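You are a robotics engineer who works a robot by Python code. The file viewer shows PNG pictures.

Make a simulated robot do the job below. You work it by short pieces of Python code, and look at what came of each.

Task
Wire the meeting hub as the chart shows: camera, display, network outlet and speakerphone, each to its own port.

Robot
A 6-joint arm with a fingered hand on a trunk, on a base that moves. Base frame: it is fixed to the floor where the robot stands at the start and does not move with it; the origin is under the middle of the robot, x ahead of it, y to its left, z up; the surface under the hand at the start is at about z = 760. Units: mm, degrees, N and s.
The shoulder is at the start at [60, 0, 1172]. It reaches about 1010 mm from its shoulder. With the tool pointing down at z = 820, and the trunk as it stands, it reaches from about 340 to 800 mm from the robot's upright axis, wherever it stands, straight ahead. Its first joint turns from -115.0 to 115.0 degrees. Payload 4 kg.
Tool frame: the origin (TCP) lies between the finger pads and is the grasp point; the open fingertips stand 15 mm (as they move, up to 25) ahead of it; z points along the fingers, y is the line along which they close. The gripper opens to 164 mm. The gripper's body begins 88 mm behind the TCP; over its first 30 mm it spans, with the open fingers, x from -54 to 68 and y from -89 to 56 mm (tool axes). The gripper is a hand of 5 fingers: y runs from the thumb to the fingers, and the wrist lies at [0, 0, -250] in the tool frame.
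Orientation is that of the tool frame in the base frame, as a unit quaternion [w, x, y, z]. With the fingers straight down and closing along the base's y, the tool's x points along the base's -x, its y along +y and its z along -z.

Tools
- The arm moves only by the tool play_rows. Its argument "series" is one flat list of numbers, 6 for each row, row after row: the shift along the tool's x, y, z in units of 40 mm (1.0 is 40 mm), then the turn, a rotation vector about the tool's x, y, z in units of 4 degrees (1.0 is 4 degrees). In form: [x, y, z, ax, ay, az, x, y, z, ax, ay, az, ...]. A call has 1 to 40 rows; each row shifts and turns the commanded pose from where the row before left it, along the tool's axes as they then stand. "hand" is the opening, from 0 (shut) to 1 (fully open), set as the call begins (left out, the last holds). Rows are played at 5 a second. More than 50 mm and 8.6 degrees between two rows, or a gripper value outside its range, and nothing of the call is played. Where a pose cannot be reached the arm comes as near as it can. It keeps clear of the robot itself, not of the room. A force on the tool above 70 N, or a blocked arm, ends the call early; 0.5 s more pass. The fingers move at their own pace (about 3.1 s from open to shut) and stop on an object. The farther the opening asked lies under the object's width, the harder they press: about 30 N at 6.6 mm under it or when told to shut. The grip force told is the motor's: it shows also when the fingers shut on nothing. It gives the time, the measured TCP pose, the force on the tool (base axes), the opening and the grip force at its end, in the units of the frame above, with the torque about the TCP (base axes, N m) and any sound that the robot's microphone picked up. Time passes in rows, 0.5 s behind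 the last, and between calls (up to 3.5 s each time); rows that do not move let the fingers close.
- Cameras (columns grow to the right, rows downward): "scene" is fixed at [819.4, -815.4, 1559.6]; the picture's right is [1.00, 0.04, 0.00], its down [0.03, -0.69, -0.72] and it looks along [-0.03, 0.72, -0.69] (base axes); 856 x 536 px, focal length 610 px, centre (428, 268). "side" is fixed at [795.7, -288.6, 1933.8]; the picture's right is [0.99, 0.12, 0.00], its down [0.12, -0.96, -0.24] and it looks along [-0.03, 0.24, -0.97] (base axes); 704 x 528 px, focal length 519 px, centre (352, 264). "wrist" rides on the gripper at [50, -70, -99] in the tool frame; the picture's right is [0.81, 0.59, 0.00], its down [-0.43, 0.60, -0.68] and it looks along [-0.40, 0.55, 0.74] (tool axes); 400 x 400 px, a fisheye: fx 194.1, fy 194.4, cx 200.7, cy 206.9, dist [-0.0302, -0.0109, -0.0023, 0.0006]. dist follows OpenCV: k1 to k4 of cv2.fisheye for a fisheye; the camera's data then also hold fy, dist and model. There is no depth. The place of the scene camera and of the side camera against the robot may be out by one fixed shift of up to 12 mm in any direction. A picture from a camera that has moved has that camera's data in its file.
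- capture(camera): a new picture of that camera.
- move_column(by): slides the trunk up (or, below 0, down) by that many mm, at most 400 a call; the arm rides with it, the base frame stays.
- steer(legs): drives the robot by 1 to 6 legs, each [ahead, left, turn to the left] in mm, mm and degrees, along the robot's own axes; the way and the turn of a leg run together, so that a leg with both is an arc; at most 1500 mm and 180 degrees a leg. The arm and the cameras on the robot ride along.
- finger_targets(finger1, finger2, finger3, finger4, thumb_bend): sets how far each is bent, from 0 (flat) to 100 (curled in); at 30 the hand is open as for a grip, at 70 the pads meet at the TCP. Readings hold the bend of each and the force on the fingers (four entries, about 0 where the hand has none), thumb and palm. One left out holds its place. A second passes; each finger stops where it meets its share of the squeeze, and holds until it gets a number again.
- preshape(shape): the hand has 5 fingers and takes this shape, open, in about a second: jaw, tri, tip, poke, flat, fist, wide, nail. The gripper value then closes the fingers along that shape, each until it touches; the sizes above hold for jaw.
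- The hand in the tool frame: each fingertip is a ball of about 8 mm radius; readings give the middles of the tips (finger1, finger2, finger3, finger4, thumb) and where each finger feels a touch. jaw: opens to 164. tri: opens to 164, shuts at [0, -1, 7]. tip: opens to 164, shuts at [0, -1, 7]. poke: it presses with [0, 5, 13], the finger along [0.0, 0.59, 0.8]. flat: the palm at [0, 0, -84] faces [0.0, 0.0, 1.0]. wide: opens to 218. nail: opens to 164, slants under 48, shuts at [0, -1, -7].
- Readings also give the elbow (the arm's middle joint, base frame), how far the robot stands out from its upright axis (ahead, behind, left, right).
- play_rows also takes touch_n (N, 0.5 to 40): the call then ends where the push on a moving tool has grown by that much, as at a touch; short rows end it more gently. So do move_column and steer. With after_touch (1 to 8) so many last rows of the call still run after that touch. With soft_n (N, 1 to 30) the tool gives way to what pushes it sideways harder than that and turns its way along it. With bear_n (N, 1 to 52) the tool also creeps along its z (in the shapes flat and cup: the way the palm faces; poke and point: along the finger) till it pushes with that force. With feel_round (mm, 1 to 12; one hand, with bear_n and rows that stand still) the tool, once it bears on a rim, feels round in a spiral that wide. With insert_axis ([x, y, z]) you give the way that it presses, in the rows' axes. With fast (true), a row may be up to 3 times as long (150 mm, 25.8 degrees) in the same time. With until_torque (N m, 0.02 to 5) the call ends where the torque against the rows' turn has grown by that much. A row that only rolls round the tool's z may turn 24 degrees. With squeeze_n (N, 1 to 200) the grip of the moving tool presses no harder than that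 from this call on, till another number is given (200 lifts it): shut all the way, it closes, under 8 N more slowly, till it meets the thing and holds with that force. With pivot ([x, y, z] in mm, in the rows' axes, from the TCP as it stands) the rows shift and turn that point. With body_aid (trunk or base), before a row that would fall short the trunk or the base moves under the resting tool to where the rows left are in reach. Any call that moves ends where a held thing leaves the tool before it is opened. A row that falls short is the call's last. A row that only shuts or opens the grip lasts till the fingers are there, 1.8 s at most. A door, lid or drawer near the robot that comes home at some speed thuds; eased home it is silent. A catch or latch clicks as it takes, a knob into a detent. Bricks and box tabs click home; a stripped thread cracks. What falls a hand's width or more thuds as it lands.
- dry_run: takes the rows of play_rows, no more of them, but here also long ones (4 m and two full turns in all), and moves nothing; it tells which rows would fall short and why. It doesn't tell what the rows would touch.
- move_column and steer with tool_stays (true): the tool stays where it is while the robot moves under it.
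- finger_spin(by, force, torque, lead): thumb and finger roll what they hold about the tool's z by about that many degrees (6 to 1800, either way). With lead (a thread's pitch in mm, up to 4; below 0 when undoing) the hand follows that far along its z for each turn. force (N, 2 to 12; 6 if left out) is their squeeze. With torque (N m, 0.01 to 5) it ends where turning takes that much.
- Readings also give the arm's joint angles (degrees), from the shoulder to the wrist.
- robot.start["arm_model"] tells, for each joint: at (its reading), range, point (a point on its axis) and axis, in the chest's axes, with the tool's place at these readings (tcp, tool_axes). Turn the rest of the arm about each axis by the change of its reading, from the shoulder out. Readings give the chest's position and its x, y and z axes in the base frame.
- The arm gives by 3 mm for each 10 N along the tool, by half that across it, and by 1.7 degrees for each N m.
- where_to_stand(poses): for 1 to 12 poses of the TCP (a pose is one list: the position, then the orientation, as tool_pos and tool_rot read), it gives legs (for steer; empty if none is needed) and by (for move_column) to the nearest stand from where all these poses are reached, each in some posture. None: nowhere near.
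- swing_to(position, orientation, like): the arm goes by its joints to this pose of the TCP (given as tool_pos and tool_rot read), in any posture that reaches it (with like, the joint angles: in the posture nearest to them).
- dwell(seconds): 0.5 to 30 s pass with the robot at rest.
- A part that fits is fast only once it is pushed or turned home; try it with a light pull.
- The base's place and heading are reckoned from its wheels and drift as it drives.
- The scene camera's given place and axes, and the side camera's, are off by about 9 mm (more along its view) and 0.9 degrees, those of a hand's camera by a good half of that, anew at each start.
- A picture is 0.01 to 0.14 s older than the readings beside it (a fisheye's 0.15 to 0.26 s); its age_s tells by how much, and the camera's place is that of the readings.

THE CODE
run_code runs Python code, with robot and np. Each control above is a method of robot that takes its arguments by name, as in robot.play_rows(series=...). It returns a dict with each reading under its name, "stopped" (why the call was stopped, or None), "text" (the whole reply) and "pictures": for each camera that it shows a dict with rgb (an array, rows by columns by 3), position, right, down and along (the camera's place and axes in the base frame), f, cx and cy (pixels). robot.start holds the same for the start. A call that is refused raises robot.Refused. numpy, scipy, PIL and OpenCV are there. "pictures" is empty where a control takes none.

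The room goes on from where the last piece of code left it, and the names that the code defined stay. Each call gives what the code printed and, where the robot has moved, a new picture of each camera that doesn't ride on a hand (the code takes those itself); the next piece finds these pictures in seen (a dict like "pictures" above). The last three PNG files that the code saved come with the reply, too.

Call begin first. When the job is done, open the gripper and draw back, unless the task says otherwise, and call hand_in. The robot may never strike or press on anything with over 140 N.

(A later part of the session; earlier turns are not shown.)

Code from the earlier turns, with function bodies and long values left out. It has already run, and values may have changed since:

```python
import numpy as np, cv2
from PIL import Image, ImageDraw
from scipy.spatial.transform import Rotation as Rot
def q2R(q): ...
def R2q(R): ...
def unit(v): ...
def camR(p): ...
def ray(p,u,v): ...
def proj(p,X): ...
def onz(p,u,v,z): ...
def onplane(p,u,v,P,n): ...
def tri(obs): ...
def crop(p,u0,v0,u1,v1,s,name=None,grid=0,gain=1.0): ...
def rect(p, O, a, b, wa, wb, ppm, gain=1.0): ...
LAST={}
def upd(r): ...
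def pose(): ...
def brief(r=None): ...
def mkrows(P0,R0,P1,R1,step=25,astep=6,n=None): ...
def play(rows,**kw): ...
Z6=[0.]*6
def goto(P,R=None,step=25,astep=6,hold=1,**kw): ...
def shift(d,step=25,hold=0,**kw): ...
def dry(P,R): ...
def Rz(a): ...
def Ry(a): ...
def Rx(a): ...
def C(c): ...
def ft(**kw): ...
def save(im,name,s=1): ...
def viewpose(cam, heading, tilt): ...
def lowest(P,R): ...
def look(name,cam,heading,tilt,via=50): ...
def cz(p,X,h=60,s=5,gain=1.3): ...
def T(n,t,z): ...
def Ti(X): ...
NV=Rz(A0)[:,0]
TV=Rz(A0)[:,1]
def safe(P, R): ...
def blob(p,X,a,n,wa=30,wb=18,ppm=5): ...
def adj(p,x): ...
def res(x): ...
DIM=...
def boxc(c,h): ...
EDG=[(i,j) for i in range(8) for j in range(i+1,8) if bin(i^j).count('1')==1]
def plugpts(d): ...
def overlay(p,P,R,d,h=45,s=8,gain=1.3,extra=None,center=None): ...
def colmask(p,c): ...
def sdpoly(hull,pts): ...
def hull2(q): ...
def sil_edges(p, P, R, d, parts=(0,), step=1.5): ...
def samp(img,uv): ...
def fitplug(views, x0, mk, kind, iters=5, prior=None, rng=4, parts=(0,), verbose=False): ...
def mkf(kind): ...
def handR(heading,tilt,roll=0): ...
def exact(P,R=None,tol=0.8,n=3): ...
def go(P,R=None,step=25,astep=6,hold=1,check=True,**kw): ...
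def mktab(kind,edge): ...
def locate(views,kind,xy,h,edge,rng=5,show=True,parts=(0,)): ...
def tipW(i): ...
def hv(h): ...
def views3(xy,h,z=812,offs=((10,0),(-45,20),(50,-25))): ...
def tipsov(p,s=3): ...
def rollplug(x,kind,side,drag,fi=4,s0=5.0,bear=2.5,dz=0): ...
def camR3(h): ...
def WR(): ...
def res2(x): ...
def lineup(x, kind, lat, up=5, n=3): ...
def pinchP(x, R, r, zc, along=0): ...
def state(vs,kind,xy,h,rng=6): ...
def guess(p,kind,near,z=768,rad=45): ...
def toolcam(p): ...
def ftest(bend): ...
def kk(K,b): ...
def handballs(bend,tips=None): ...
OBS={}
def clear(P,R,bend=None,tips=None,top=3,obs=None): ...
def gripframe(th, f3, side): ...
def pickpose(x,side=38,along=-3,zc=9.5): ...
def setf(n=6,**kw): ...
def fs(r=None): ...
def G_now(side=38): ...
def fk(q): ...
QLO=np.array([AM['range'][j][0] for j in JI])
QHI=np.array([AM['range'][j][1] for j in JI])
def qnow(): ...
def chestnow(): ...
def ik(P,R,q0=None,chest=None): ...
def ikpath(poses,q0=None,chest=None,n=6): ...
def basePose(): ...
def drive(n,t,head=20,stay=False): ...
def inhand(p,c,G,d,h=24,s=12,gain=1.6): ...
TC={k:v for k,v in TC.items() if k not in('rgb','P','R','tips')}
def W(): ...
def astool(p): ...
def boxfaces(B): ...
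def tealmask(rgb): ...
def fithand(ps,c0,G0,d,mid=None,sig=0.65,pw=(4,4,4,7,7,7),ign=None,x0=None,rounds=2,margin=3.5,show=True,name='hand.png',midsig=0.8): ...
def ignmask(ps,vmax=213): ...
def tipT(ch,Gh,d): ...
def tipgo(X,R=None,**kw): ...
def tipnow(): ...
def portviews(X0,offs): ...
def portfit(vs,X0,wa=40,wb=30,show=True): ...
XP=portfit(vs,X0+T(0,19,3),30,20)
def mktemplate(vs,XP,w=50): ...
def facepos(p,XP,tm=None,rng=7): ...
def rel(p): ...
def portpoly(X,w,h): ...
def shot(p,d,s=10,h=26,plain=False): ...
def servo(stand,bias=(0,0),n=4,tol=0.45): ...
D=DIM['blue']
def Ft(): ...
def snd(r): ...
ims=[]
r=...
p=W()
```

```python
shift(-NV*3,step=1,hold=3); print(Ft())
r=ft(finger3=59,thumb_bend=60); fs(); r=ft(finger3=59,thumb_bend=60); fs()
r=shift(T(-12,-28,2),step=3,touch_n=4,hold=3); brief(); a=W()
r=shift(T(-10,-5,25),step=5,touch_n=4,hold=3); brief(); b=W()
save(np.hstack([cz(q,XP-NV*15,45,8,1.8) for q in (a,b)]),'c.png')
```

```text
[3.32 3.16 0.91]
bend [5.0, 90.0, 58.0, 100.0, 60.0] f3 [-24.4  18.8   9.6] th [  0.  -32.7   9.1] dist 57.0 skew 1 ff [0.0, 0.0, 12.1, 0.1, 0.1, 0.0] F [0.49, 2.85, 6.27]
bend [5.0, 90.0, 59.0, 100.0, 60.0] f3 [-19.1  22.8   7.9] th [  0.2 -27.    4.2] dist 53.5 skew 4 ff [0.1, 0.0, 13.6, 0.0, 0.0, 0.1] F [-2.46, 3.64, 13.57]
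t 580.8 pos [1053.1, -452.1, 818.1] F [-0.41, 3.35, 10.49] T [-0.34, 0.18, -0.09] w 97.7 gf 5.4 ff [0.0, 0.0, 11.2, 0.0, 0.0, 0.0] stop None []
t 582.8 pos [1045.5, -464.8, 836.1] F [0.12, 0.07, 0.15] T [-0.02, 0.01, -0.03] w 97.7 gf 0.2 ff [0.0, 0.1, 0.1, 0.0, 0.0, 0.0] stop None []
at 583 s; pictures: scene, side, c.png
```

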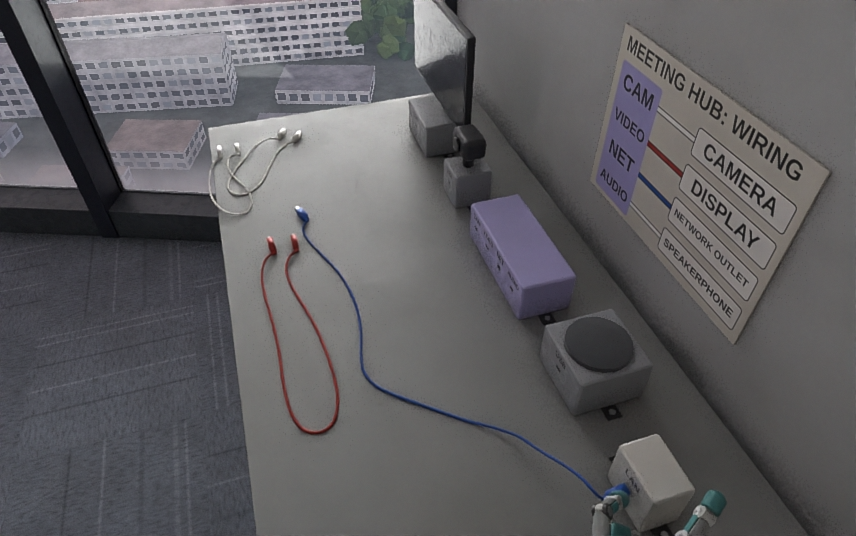

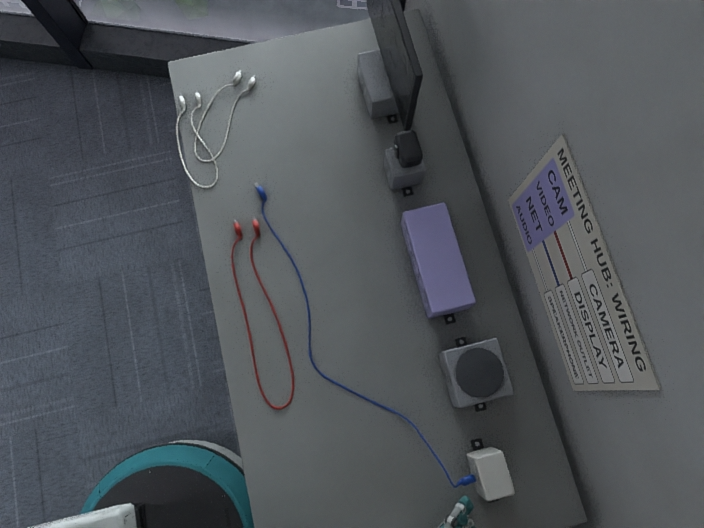

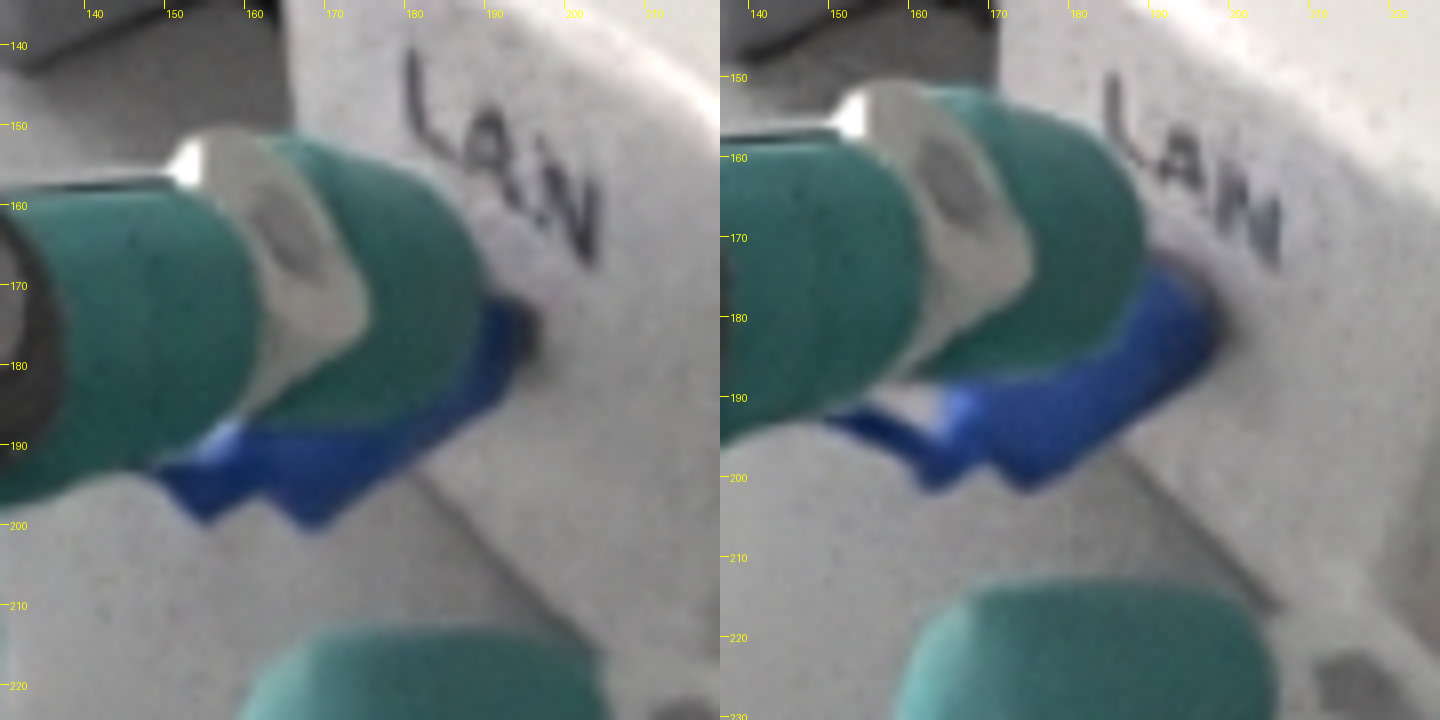

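```python
OBS.update(lan=(858,920,-787,-705,761,842),spk=(858,985,-610,-482,761,852),wall=(1030,1200,-1200,600,700,2000))
shift(T(-50,-10,40),step=15)
setf(thumb_bend=0,finger3=0); setf(finger2=0); setf(finger4=0)
Rv=camR3(50)
go(T(740,-760,900),Rv); print(LAST['joint angles'])
def topview(X,heading,dn=-6,zc=958):
    R=camR3(heading); P=np.array([X[0],X[1],zc])+NV*dn-R@TC['position']; cl=clear(P,R,top=2)
    assert cl[0][2]>5,cl
    go(P+[0,0,25],R); go(P,R,hold=4); return W()
a=topview(XP,110); b=topview(XP+TV*-40,110)
def gapimg(p,XP,d,ppm=14): return rect(p,XP+[0,0,d['H']/2]-NV*14,-TV,-NV,44,56,ppm,170/np.percentile(rect(p,XP,-TV,-NV,50,50,2),90))
def withgrid(im,ppm=14,y0=14):
    im=Image.fromarray(im); dr=ImageDraw.Draw(im)
    for k in range(-10,42,5): dr.line([0,(y0+k)*ppm,14,(y0+k)*ppm],fill=(255,255,0)); dr.text((16,(y0+k)*ppm-4),str(k),fill=(255,255,0))
    return np.array(im)
save(np.hstack([withgrid(gapimg(q,XP,D)) for q in (a,b)]),'c.png')
```

```text
Traceback (most recent call last):
  File "code66", line 6, in <module>
    go(T(740,-760,900),Rv); print(LAST['joint angles'])
    ~~^^^^^^^^^^^^^^^^^^^^
  File "code22", line 12, in go
    if 'every row' not in t: raise Exception(t)
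                             ^^^^^^^^^^^^^^^^^^
Exception: would fall short: row 8, 9, 10, 11, 12, 13, 14, 15, 16, 17, 19, 21 (row 8: joint 5 at its end (1 is at the shoulder); short by 3.0 mm and 8.0 degrees; another posture of the arm reaches the last pose; with body_aid the robot looks for a place from which the rows are in reach)
fingertips at the last pose, as now bent (base frame): [[841.0, -488.0, 909.0], [892.0, -361.0, 911.0], [1025.0, -376.0, 904.0], [1064.0, -504.0, 911.0], [946.0, -579.0, 914.0]]
at 599 s; pictures: scene, side
```

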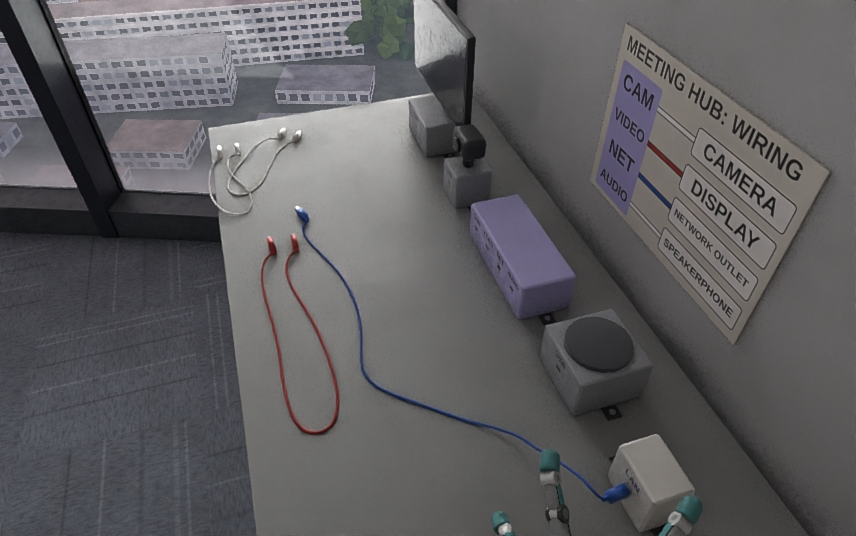

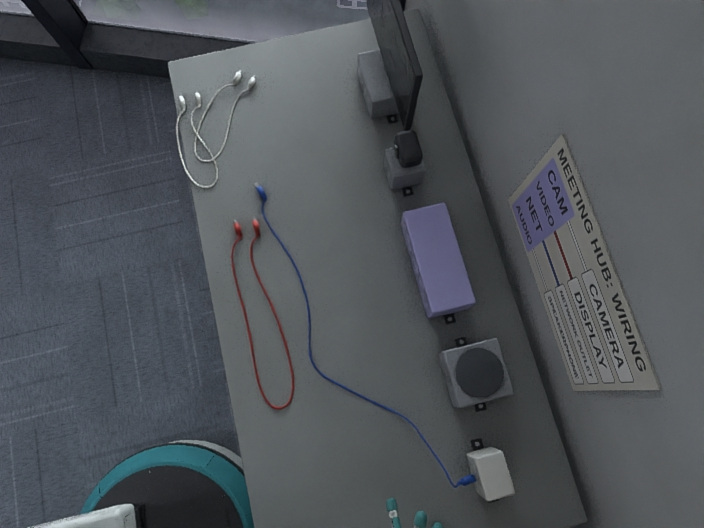

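```python
upd(robot.dwell(seconds=0.5)); brief(); print(clear(*pose(),top=4),LAST.get('touch'))
shift(T(-40,0,50),step=15)
def jgo(P,R,q0=None,n=None,step=25,astep=6,minclear=8,hold=1,**kw):
    # move along a straight line in joint space, given as rows
    qa=qnow(); qb,e=ik(P,R,q0); assert e<1,e
    assert np.minimum(qb-QLO,QHI-qb).min()>1,qb
    cp,ch_=chestnow(); P0,R0=pose()
    def wp(f):
        p,r=fk(qa+(qb-qa)*f); return cp+Rz(ch_)@p,Rz(ch_)@r
    Pa,Ra=wp(0); ws=[]
    for f in np.linspace(0,1,13):
        p,r=wp(f); ws.append((p+(P0-Pa)*(1-f),Rot.from_rotvec(Rot.from_matrix(R0@Ra.T).as_rotvec()*(1-f)).as_matrix()@r))
    cl=min((clear(p,r,top=1)[0] for p,r in ws[1:]),key=lambda c:c[2]); assert cl[2]>minclear,cl
    rows=[]
    for (a,ra),(b,rb) in zip(ws[:-1],ws[1:]): rows+=mkrows(a,ra,b,rb,step,astep)
    r=play(rows+[Z6]*hold,**kw); P1,R1=pose(); e=np.linalg.norm(P1-P)
    if r['stopped'] or e>7: print('jgo err',e,r['stopped'])
    return r
print(qnow(),ik(T(740,-760,900),Rv,np.array([0,40,70,0,60,-40.])))
jgo(T(740,-760,900),Rv,np.array([0,40,70,0,60,-40.])); print(qnow())
for h in (110,-70,20):
    R=camR3(h); P=np.array([XP[0],XP[1],958])-NV*6-R@TC['position']; print(h,ik(P,R),clear(P,R,top=2))
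```

```text
t 599.5 pos [1002.3, -490.6, 877.1] F [-0.1, 0.1, 3.84] T [-0.05, 0.02, -0.02] w 123.6 gf 2.3 ff [0.0, 0.0, 4.1, 0.0, 0.0, 0.0] stop None []
[('table', 'f3tip', 0.1), ('table', 'f3mid', 15.4), ('table', 'f3prox', 37.7), ('table', 'f4tip', 68.8)] [None, None, [-73.9, 93.6, -2.3], None, None]
[ 15.2  33.7 103.4 101.8  65.    3.9] (array([ -7.42,  46.38,  54.56,  -0.04,  79.1 , -58.77]), np.float64(2.0096053223775418e-13))
[ -7.3  45.1  56.1  -0.1  78.5 -59.1]
110 (array([ -13.34,   73.58,   11.79,   -0.04,   88.63, -112.87]), np.float64(49.547331684015155)) [('spk', 'f3tip', 18.1), ('spk', 'f4tip', 18.7)]
-70 (array([-1.31, 73.38, 11.79, -0.05, 90.58, 55.1 ]), np.float64(35.16429461780187)) [('lan', 'f1tip', 24.2), ('lan', 'f1mid', 49.3)]
20 (array([ -6.77,  74.4 ,  11.79,  -0.04,  81.3 , -29.43]), np.float64(102.80560929618909)) [('wall', 'f3tip', -37.6), ('wall', 'f3mid', -19.5)]
at 609 s; pictures: scene, side
```

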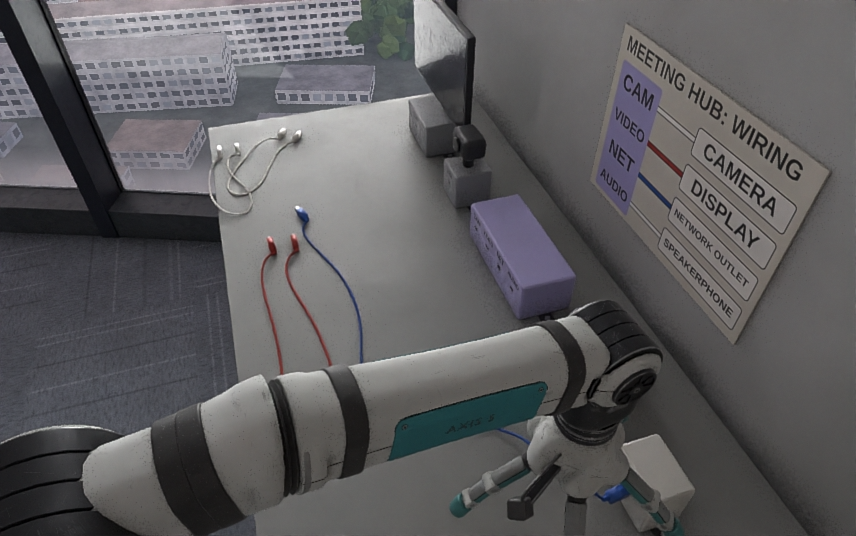

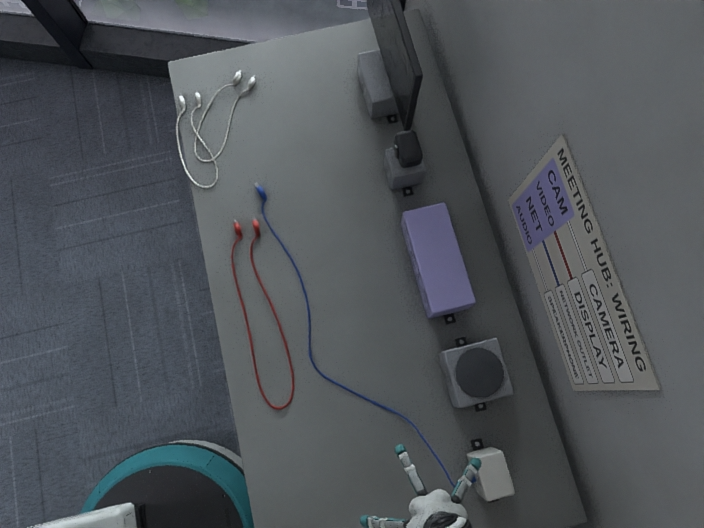

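```python
def topview(X,heading,dn=-8,zc=955,lean=28,dt=0):
    R=Rot.from_rotvec(-np.radians(lean)*TV).as_matrix()@camR3(heading); P=np.array([X[0],X[1],zc])+NV*dn+TV*dt-R@TC['position']; cl=clear(P,R,top=2); print(cl)
    assert cl[0][2]>5,cl
    if np.linalg.norm(P-pose()[0])>60 : jgo(P+[0,0,35]-NV*30,R)
    go(P,R,hold=4); return W()
def gapimg(p,XP,d,ppm=14): return rect(p,XP+[0,0,d['H']/2]-NV*14,-TV,-NV,44,56,ppm,170/np.percentile(rect(p,XP,-TV,-NV,50,50,2),90))
def withgrid(im,ppm=14,y0=14):
    im=Image.fromarray(im); dr=ImageDraw.Draw(im)
    for k in range(-10,42,5): dr.line([0,(y0+k)*ppm,14,(y0+k)*ppm],fill=(255,255,0)); dr.text((16,(y0+k)*ppm-4),str(k),fill=(255,255,0))
    return np.array(im)
a=topview(XP,110); b=topview(XP,110,dt=-50)
save(np.hstack([withgrid(gapimg(q,XP,D)) for q in (a,b)]),'c.png')
```

```text
[('lan', 'f1tip', 22.7), ('spk', 'f3tip', 23.7)]
[('spk', 'f3tip', 25.2), ('lan', 'f1tip', 27.9)]
at 615 s; pictures: scene, side, c.png
```

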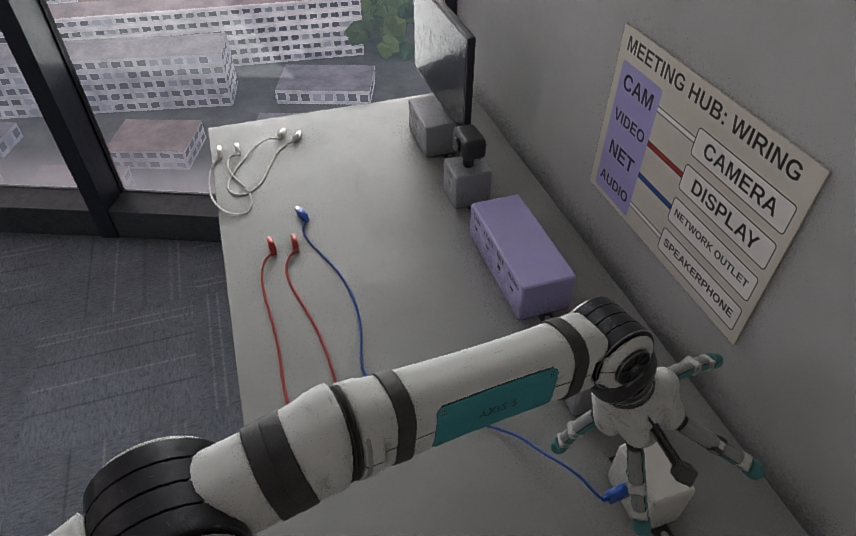

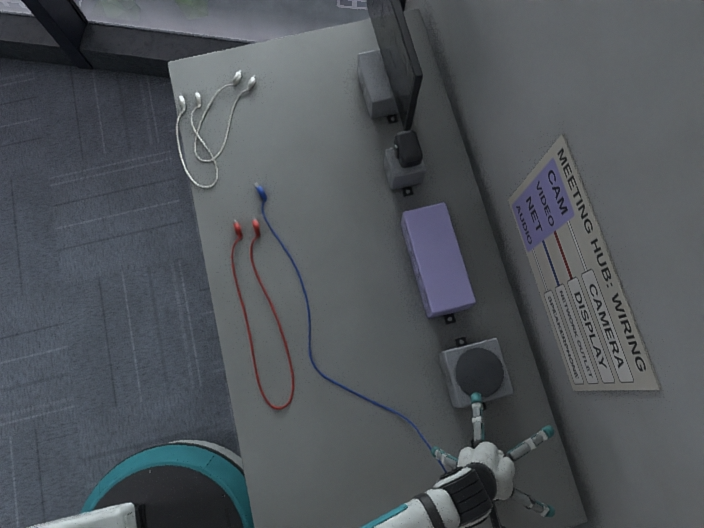

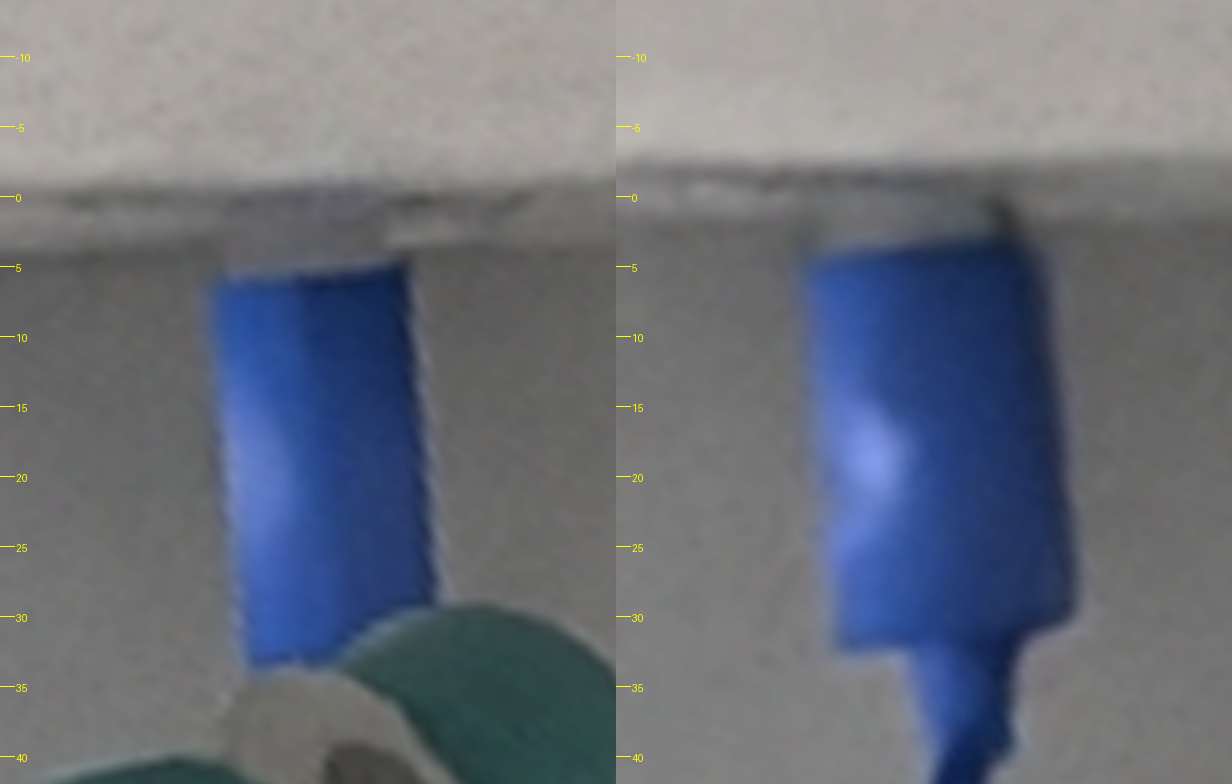

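```python
shift(T(-70,0,40),step=15)
jgo(T(700,-790,930),Rot.from_rotvec(-np.radians(20)*TV).as_matrix()@camR3(60))
r=upd(robot.preshape(shape='poke')); r=play([Z6]*10); print(r['bend'],r['fingertips'],r['grip_width'])
def pokeR(yaw=0,pitch=36):
    z=np.array([np.cos(np.radians(pitch)),0,-np.sin(np.radians(pitch))]); x=np.array([0,1.,0])
    return Rz(20+yaw)@np.stack([x,np.cross(z,x),z],1)
for yaw in (0,15,-15):
  for pitch in (36,48):
    R=pokeR(yaw,pitch); P=XP-NV*52-R@np.array(r['fingertips'][4]); print(yaw,pitch,ik(P,R)[0],clear(P,R,top=3))
save(W()['rgb'],'w.png',2)
```

```text
[75.0, 75.0, 76.0, 75.0, 82.0] [[27.1, -8.3, -31.6], [16.5, 21.5, -32.3], [-15.8, 22.4, -31.7], [-26.0, -8.5, -32.4], [0.4, 0.0, 6.6]] 0.0
0 36 [-10.66  37.88  99.69  37.75 -13.9  -30.77] [('table', 'f5prox', 27.0), ('table', 'f5mid', 27.0), ('table', 'cam', 29.7)]
0 48 [-10.02  38.38  91.62 -38.08  10.7   44.9 ] [('table', 'f5tip', 34.6), ('table', 'f5prox', 40.4), ('table', 'f5mid', 40.4)]
15 36 [  -5.01   37.88   99.7   143.14   13.77 -150.  ] [('table', 'f5prox', 27.0), ('table', 'f5mid', 27.0), ('table', 'cam', 29.7)]
15 48 [ -5.62  38.38  91.63  37.25  10.56 -43.96] [('table', 'f5tip', 34.6), ('table', 'f5prox', 40.4), ('table', 'f5mid', 40.4)]
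-15 36 [-15.87  40.2   95.48  78.16 -24.95 -57.79] [('table', 'f5prox', 27.0), ('table', 'f5mid', 27.0), ('table', 'cam', 29.7)]
-15 48 [-14.13  40.41  88.07 -56.07  22.99  76.14] [('table', 'f5tip', 34.6), ('lan', 'f2mid', 40.2), ('table', 'f5prox', 40.4)]
at 623 s; pictures: scene, side, w.png
```

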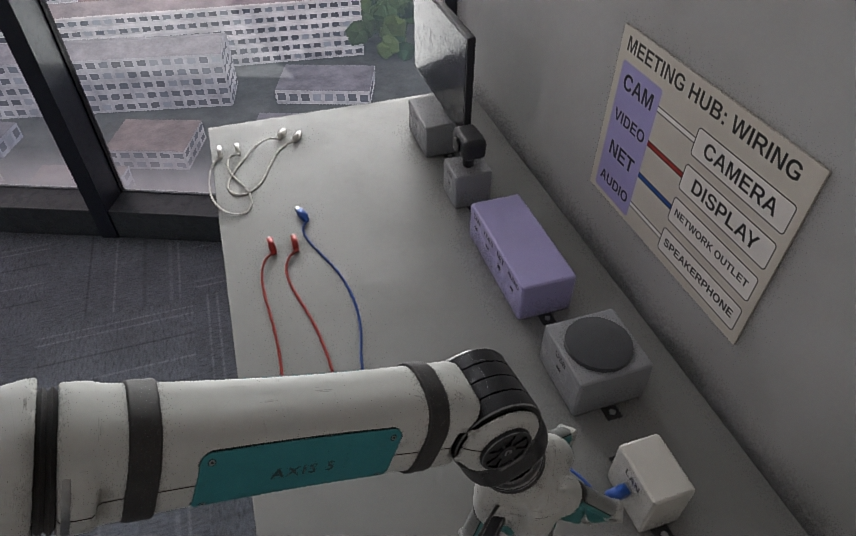

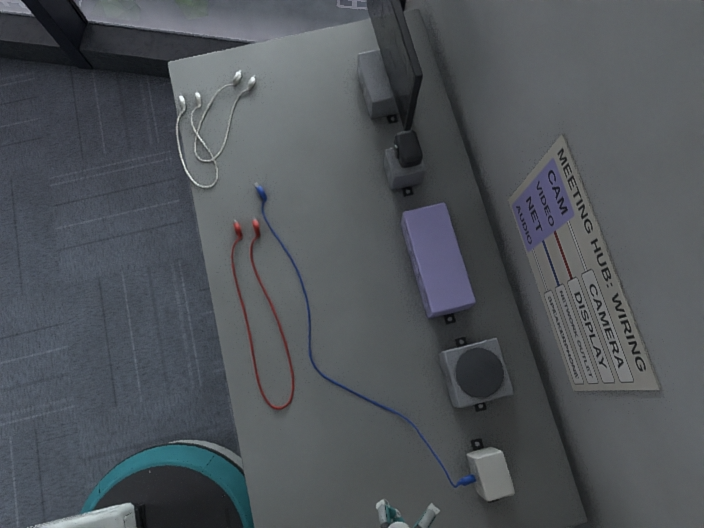

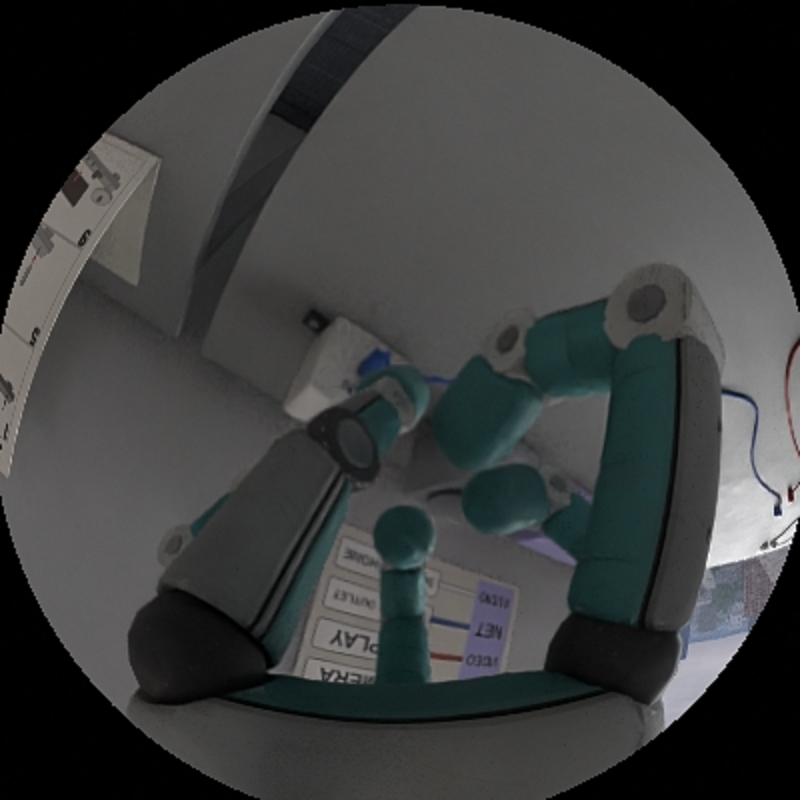

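```python
a=W()
R=Rot.from_rotvec(-np.radians(15)*TV).as_matrix()@camR3(-20)
jgo(T(660,-700,960),R,hold=4); b=W()
go(T(560,-700,960),hold=4); c_=W()
save(np.clip(np.hstack([a['rgb'],b['rgb'],c_['rgb']])*1.6,0,255).astype(np.uint8),'w.png',1.5)
```

```text
at 631 s; pictures: scene, side, w.png
```

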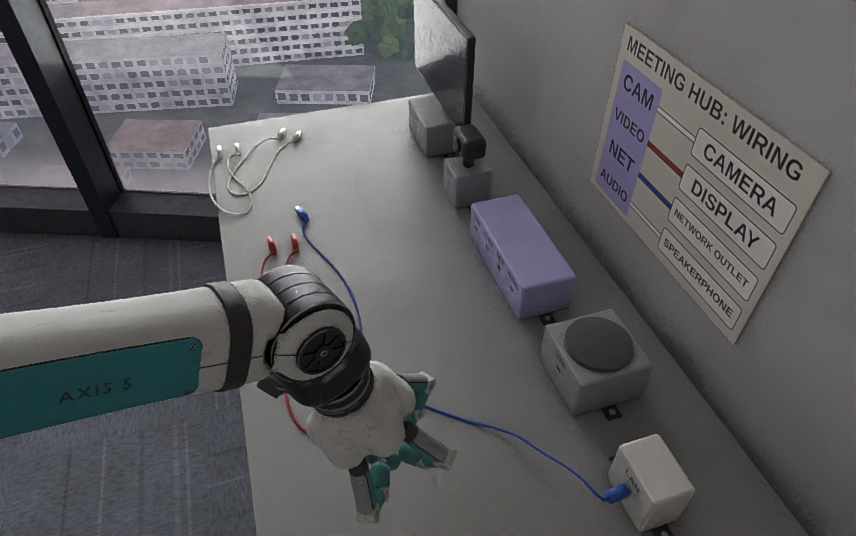

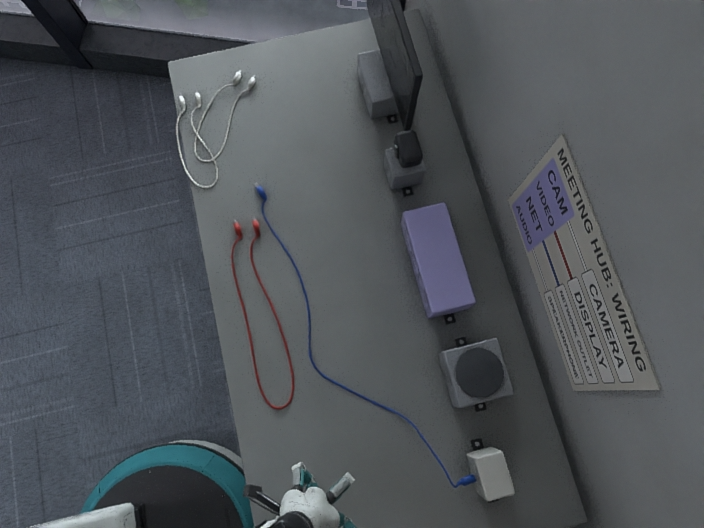

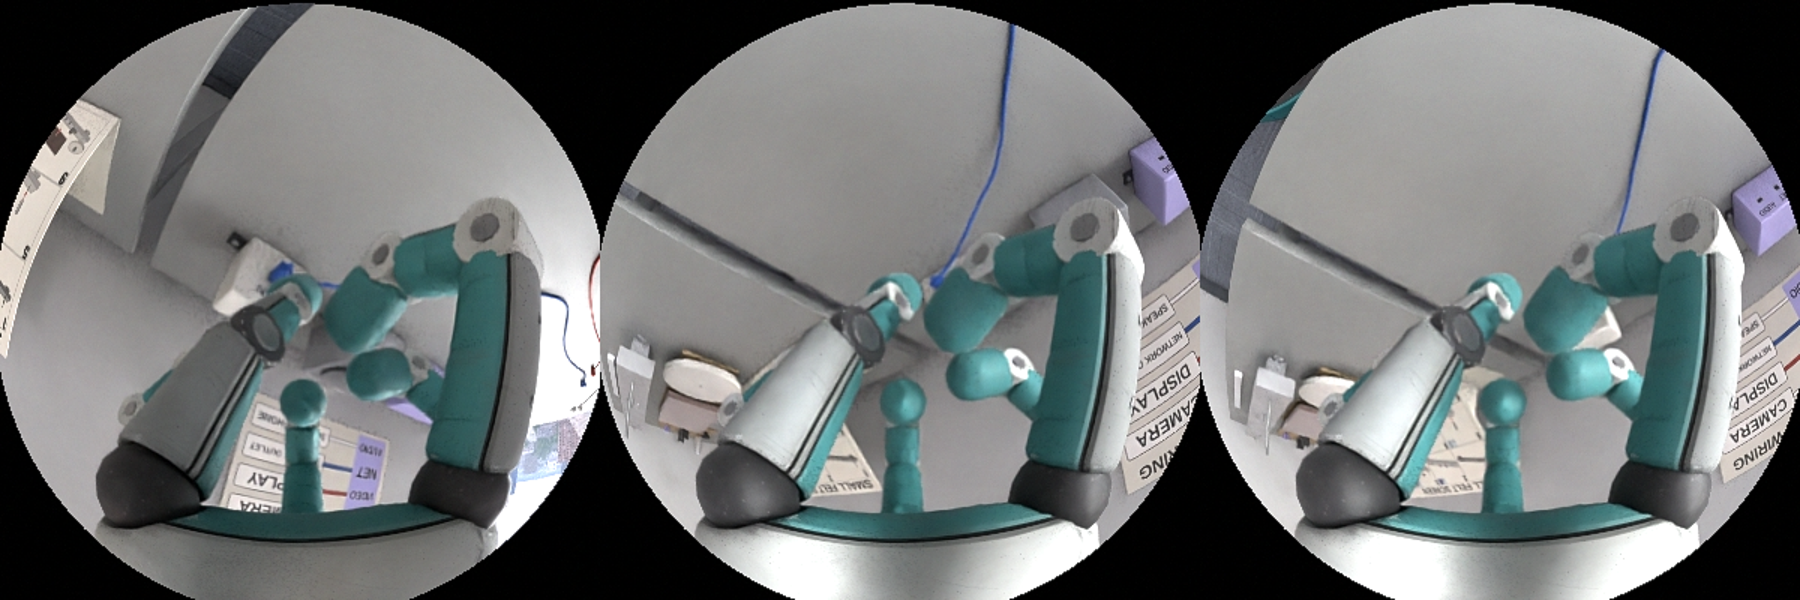

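```python
for nm,p,uv in (('card',a,(120,120)),('card2',a,(103,212)),('tab corner',a,(155,265)),('tab2',a,(135,250)),('tab front',c_,(1245-1200,205)),('tab2 front',c_,(1240-1200,225)),('disc',b,(700-600,355))):
    print(nm,Ti(onz(p,uv[0]/1.5,uv[1]/1.5,761)))
```

```text
card [  818.49 -1002.42   761.  ]
card2 [  999.5  -1000.44   761.  ]
tab corner [1056.79 -880.15  761.  ]
tab2 [1048.45 -924.29  761.  ]
tab front [ 388.19 -903.53  761.  ]
tab2 front [ 389.76 -937.9   761.  ]
disc [  684.49 -1217.32   761.  ]
at 631 s; pictures: none, as the robot has not moved
```

```python
OBS['card']=(800,1050,-1300,-990,761,1100)
def swing(P,R,q):
    like=[float(q[0]),float(q[1]),0.,float(q[2]),float(q[3]),float(q[4]),float(q[5])]
    r=upd(robot.swing_to(position=[float(v) for v in P],orientation=R2q(R),like=like)); print('swing',r['stopped'],qnow(),pose()[0]-P); return r
RP=pokeR(0,36); TT=np.array([0.2,0.,6.6])
P=T(720,-760,900); q,e=ik(P,RP,np.array([-10,30,100,38,-14,-30.])); print(q,qnow())
swing(P,RP,q)
bootX=XP+T(-41.8,-2.7,-1.5)
go(bootX+T(-45,-15,20)-RP@TT,RP,step=15); go(bootX+T(-35,-5,0)-RP@TT,RP,step=8,hold=4); a=W()
go(bootX+T(-16,0,0)-RP@TT,RP,step=4,hold=4); b=W(); brief()
def boxlines(c,R,h):
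    B=boxc([0,0,0],np.array(h)); return [[c+R@B[i],c+R@B[j]] for i,j in EDG]
Rp=Rz(25); cp=XP+T(-18.3,-0.9,-0.5)
ex=boxlines(cp-Rp[:,0]*19,Rp,[4.5,3,3])
save(np.hstack([overlay(q,cp,Rp,D,h=45,s=8,gain=2,extra=ex) for q in (a,b)]),'c.png')
```

```text
[-10.79  18.04 115.24  51.97 -10.9  -45.23] [-18.7   5.3 106.8  -5.3  53.4  25.3]
swing None [-10.7  17.5 115.6  52.4 -10.7 -45.6] [-0.81 -0.79  0.6 ]
t 638.3 pos [1003.5, -433.9, 808.0] F [0.03, -0.01, 0.13] T [0.01, 0.01, 0.04] w 0.0 gf 0.1 ff [0.0, 0.0, 0.1, 0.1, 0.0, 0.0] stop None []
at 638 s; pictures: scene, side, c.png
```

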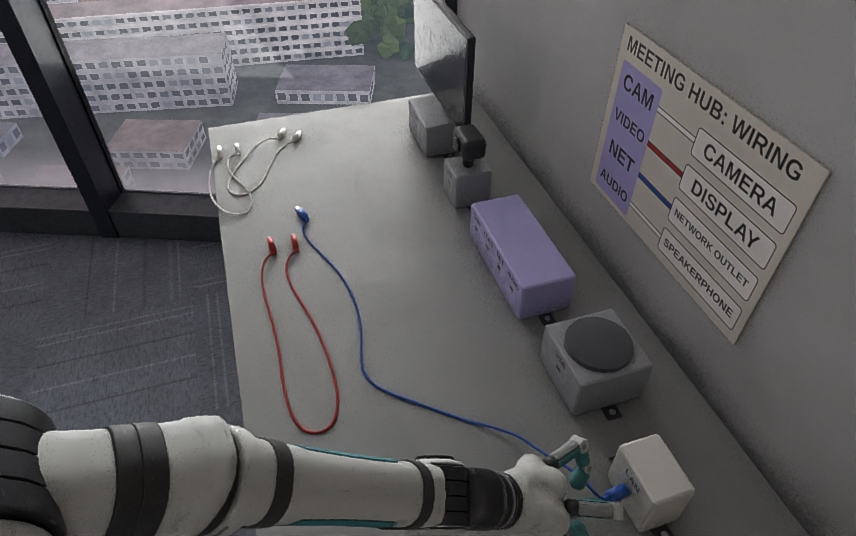

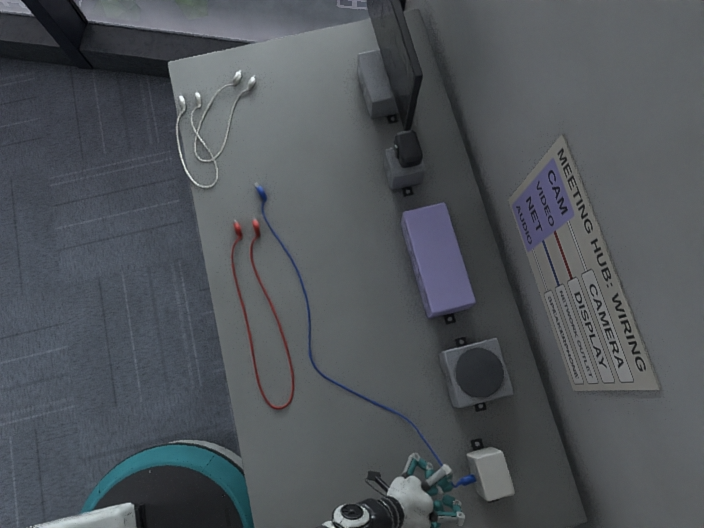

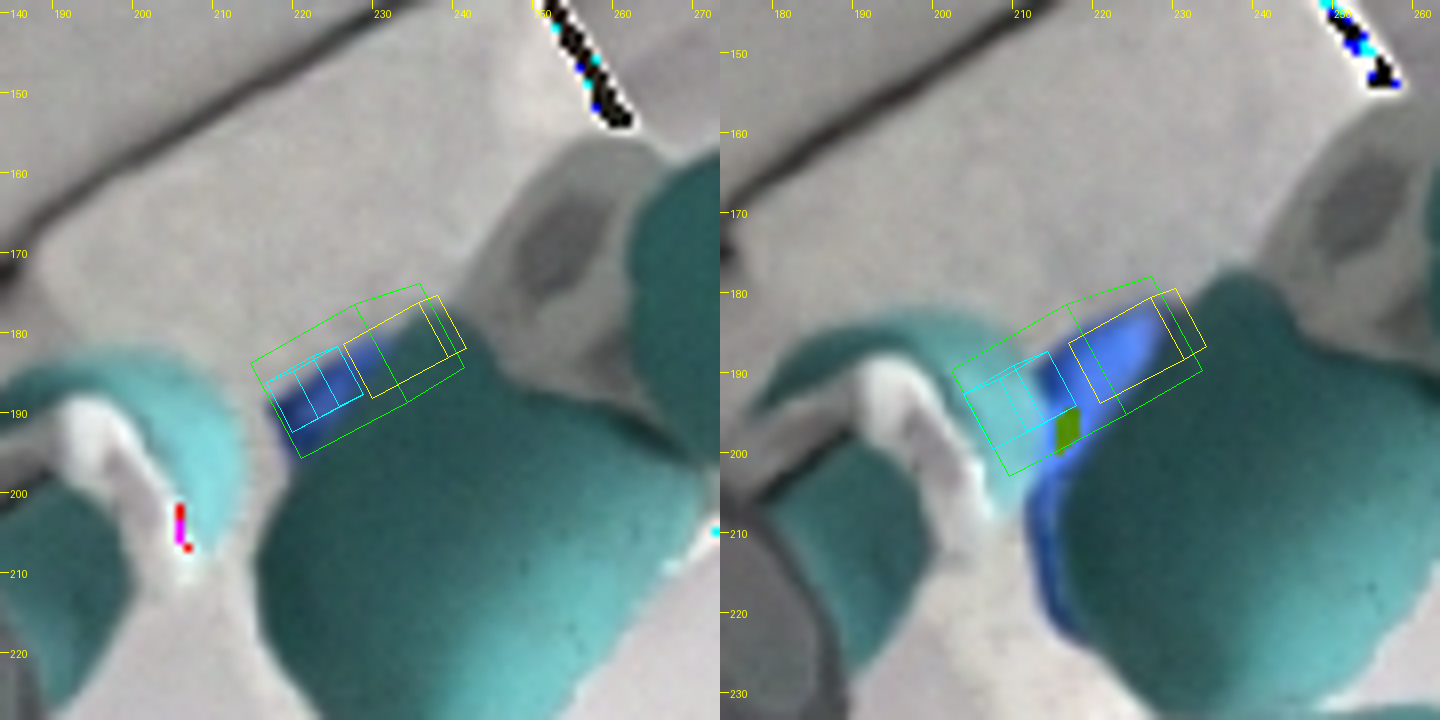

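```python
_crop=crop
def crop(p,u0,v0,u1,v1,s,name=None,grid=0,gain=1.0): return _crop(p,u0,v0,u1,v1,s,name,grid,float(gain))
def fitseat(vs,XP,kind,gap=2,show=True,rng=5):
    d=DIM[kind]
    def mk(x,p):
        R=Rz(20+x[3])@Ry(x[4]); return XP+T(0,x[1],x[2])-R[:,0]*(x[0]+d['L']/2),R,d
    x=fitplug(vs,[gap,0,0,0,0],mk,kind,prior=[2,3,3,6,5],rng=rng,iters=6,verbose=True)
    print('gap,t,z,yaw,pitch',x)
    if show: save(np.hstack([overlay(q,*mk(x,q),h=32,s=8,gain=1.8) for q in vs]),'fit.png')
    P,R,_=mk(x,None); return P-R[:,0]*(d['L']/2+9)
vs=[]
for o in ((-30,0,20),(-25,30,22),(-25,-12,30)):
    go(bootX+T(*o)-RP@TT,RP,step=8,hold=4); vs.append(W())
bX=fitseat(vs,XP,'blue',3.8); print(Ti(bX-XP))
```

```text
n 73 med abs 0.28 rms 0.39
gap,t,z,yaw,pitch [ 5.27 -1.38  1.79  0.07  5.06]
[-43.1   -1.43   5.6 ]
at 644 s; pictures: scene, side, fit.png
```

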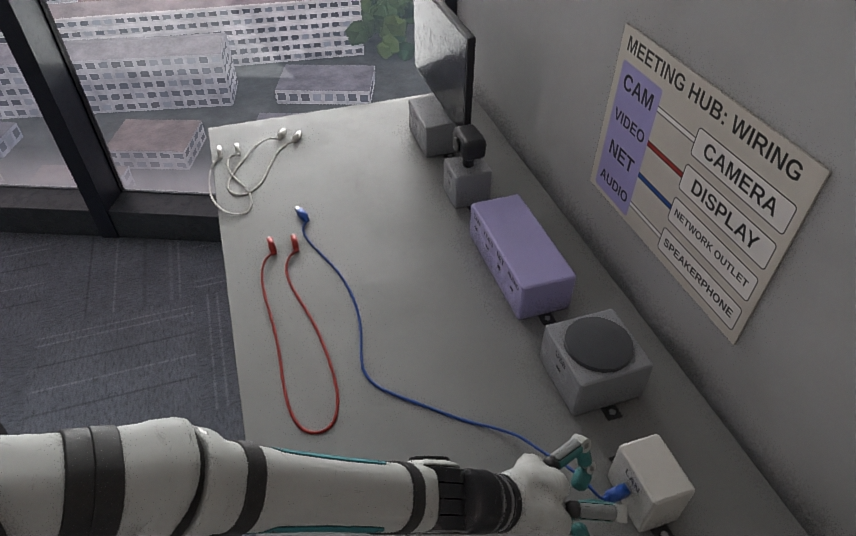

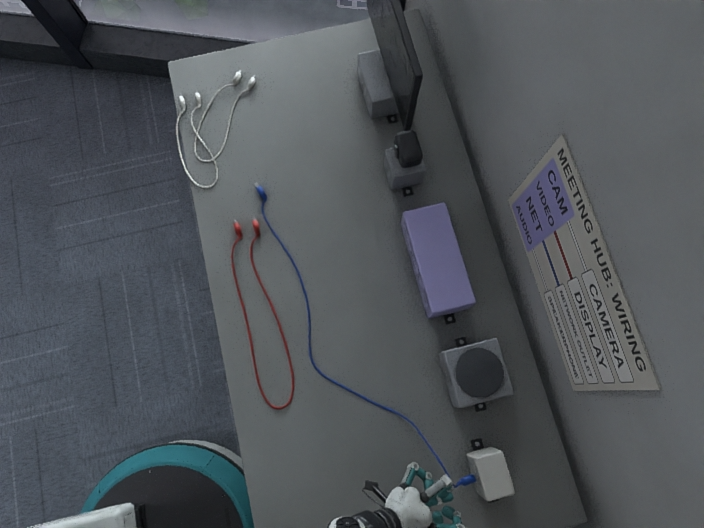

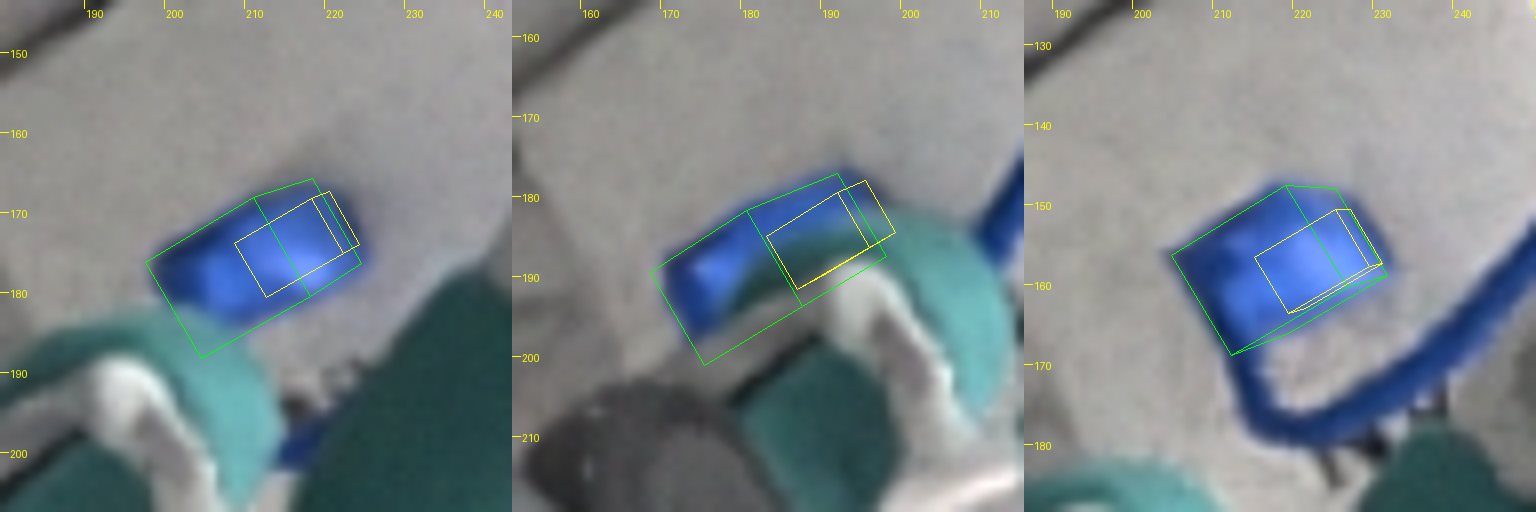

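```python
def thumbW(): return tipW(4)
aim=bX+T(0,0,-1.5)
go(aim+T(-35,-5,0)-RP@TT,RP,step=8); go(aim+T(-17,0,0)-RP@TT,RP,step=4); exact(aim+T(-15,0,0)-RP@TT,RP)
r=shift(NV*14,step=1,touch_n=3); print(r['stopped'],Ti(thumbW()-XP),r.get('touch'))
ims=[W()]
for k in range(9):
    r=shift(NV*1.5,step=0.5,hold=3); print('F',Ft(),'thumb',Ti(thumbW()-XP),r['fingertips'][4],snd(r),r['stopped'])
    if Ft()[0]<-24 or snd(r) or abs(Ft()[2])>7: break
ims.append(W())
save(np.hstack([cz(q,XP-NV*30,45,7,1.8) for q in ims]),'c.png')
```

```text
stopped in row 14: the force on the tool changed by as much as was asked; the commanded pose now lies on the row's line, as far along as the tool got [-48.62  -0.41   4.85] None
F [-2.79  0.25 -0.73] thumb [-46.98  -1.29   5.93] [-0.4, 0.4, 7.7] [] None
F [-4.64  0.79 -0.3 ] thumb [-46.97  -1.51   5.41] [-0.4, 0.4, 7.7] [] None
F [-9.94  0.18 -0.38] thumb [-47.4   -3.6    4.22] [-0.4, 0.4, 7.7] [] None
F [-10.26   0.44   0.37] thumb [-47.4   -3.59   4.21] [-0.4, 0.4, 7.7] [] None
F [-12.39  -0.83  -0.33] thumb [-45.52  -1.29   4.79] [-0.4, 0.4, 7.7] [] None
F [-11.45   0.25  -0.48] thumb [-43.15  -1.53   5.1 ] [-0.4, 0.4, 7.7] ['heard: snap'] None
at 660 s; pictures: scene, side, c.png
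```

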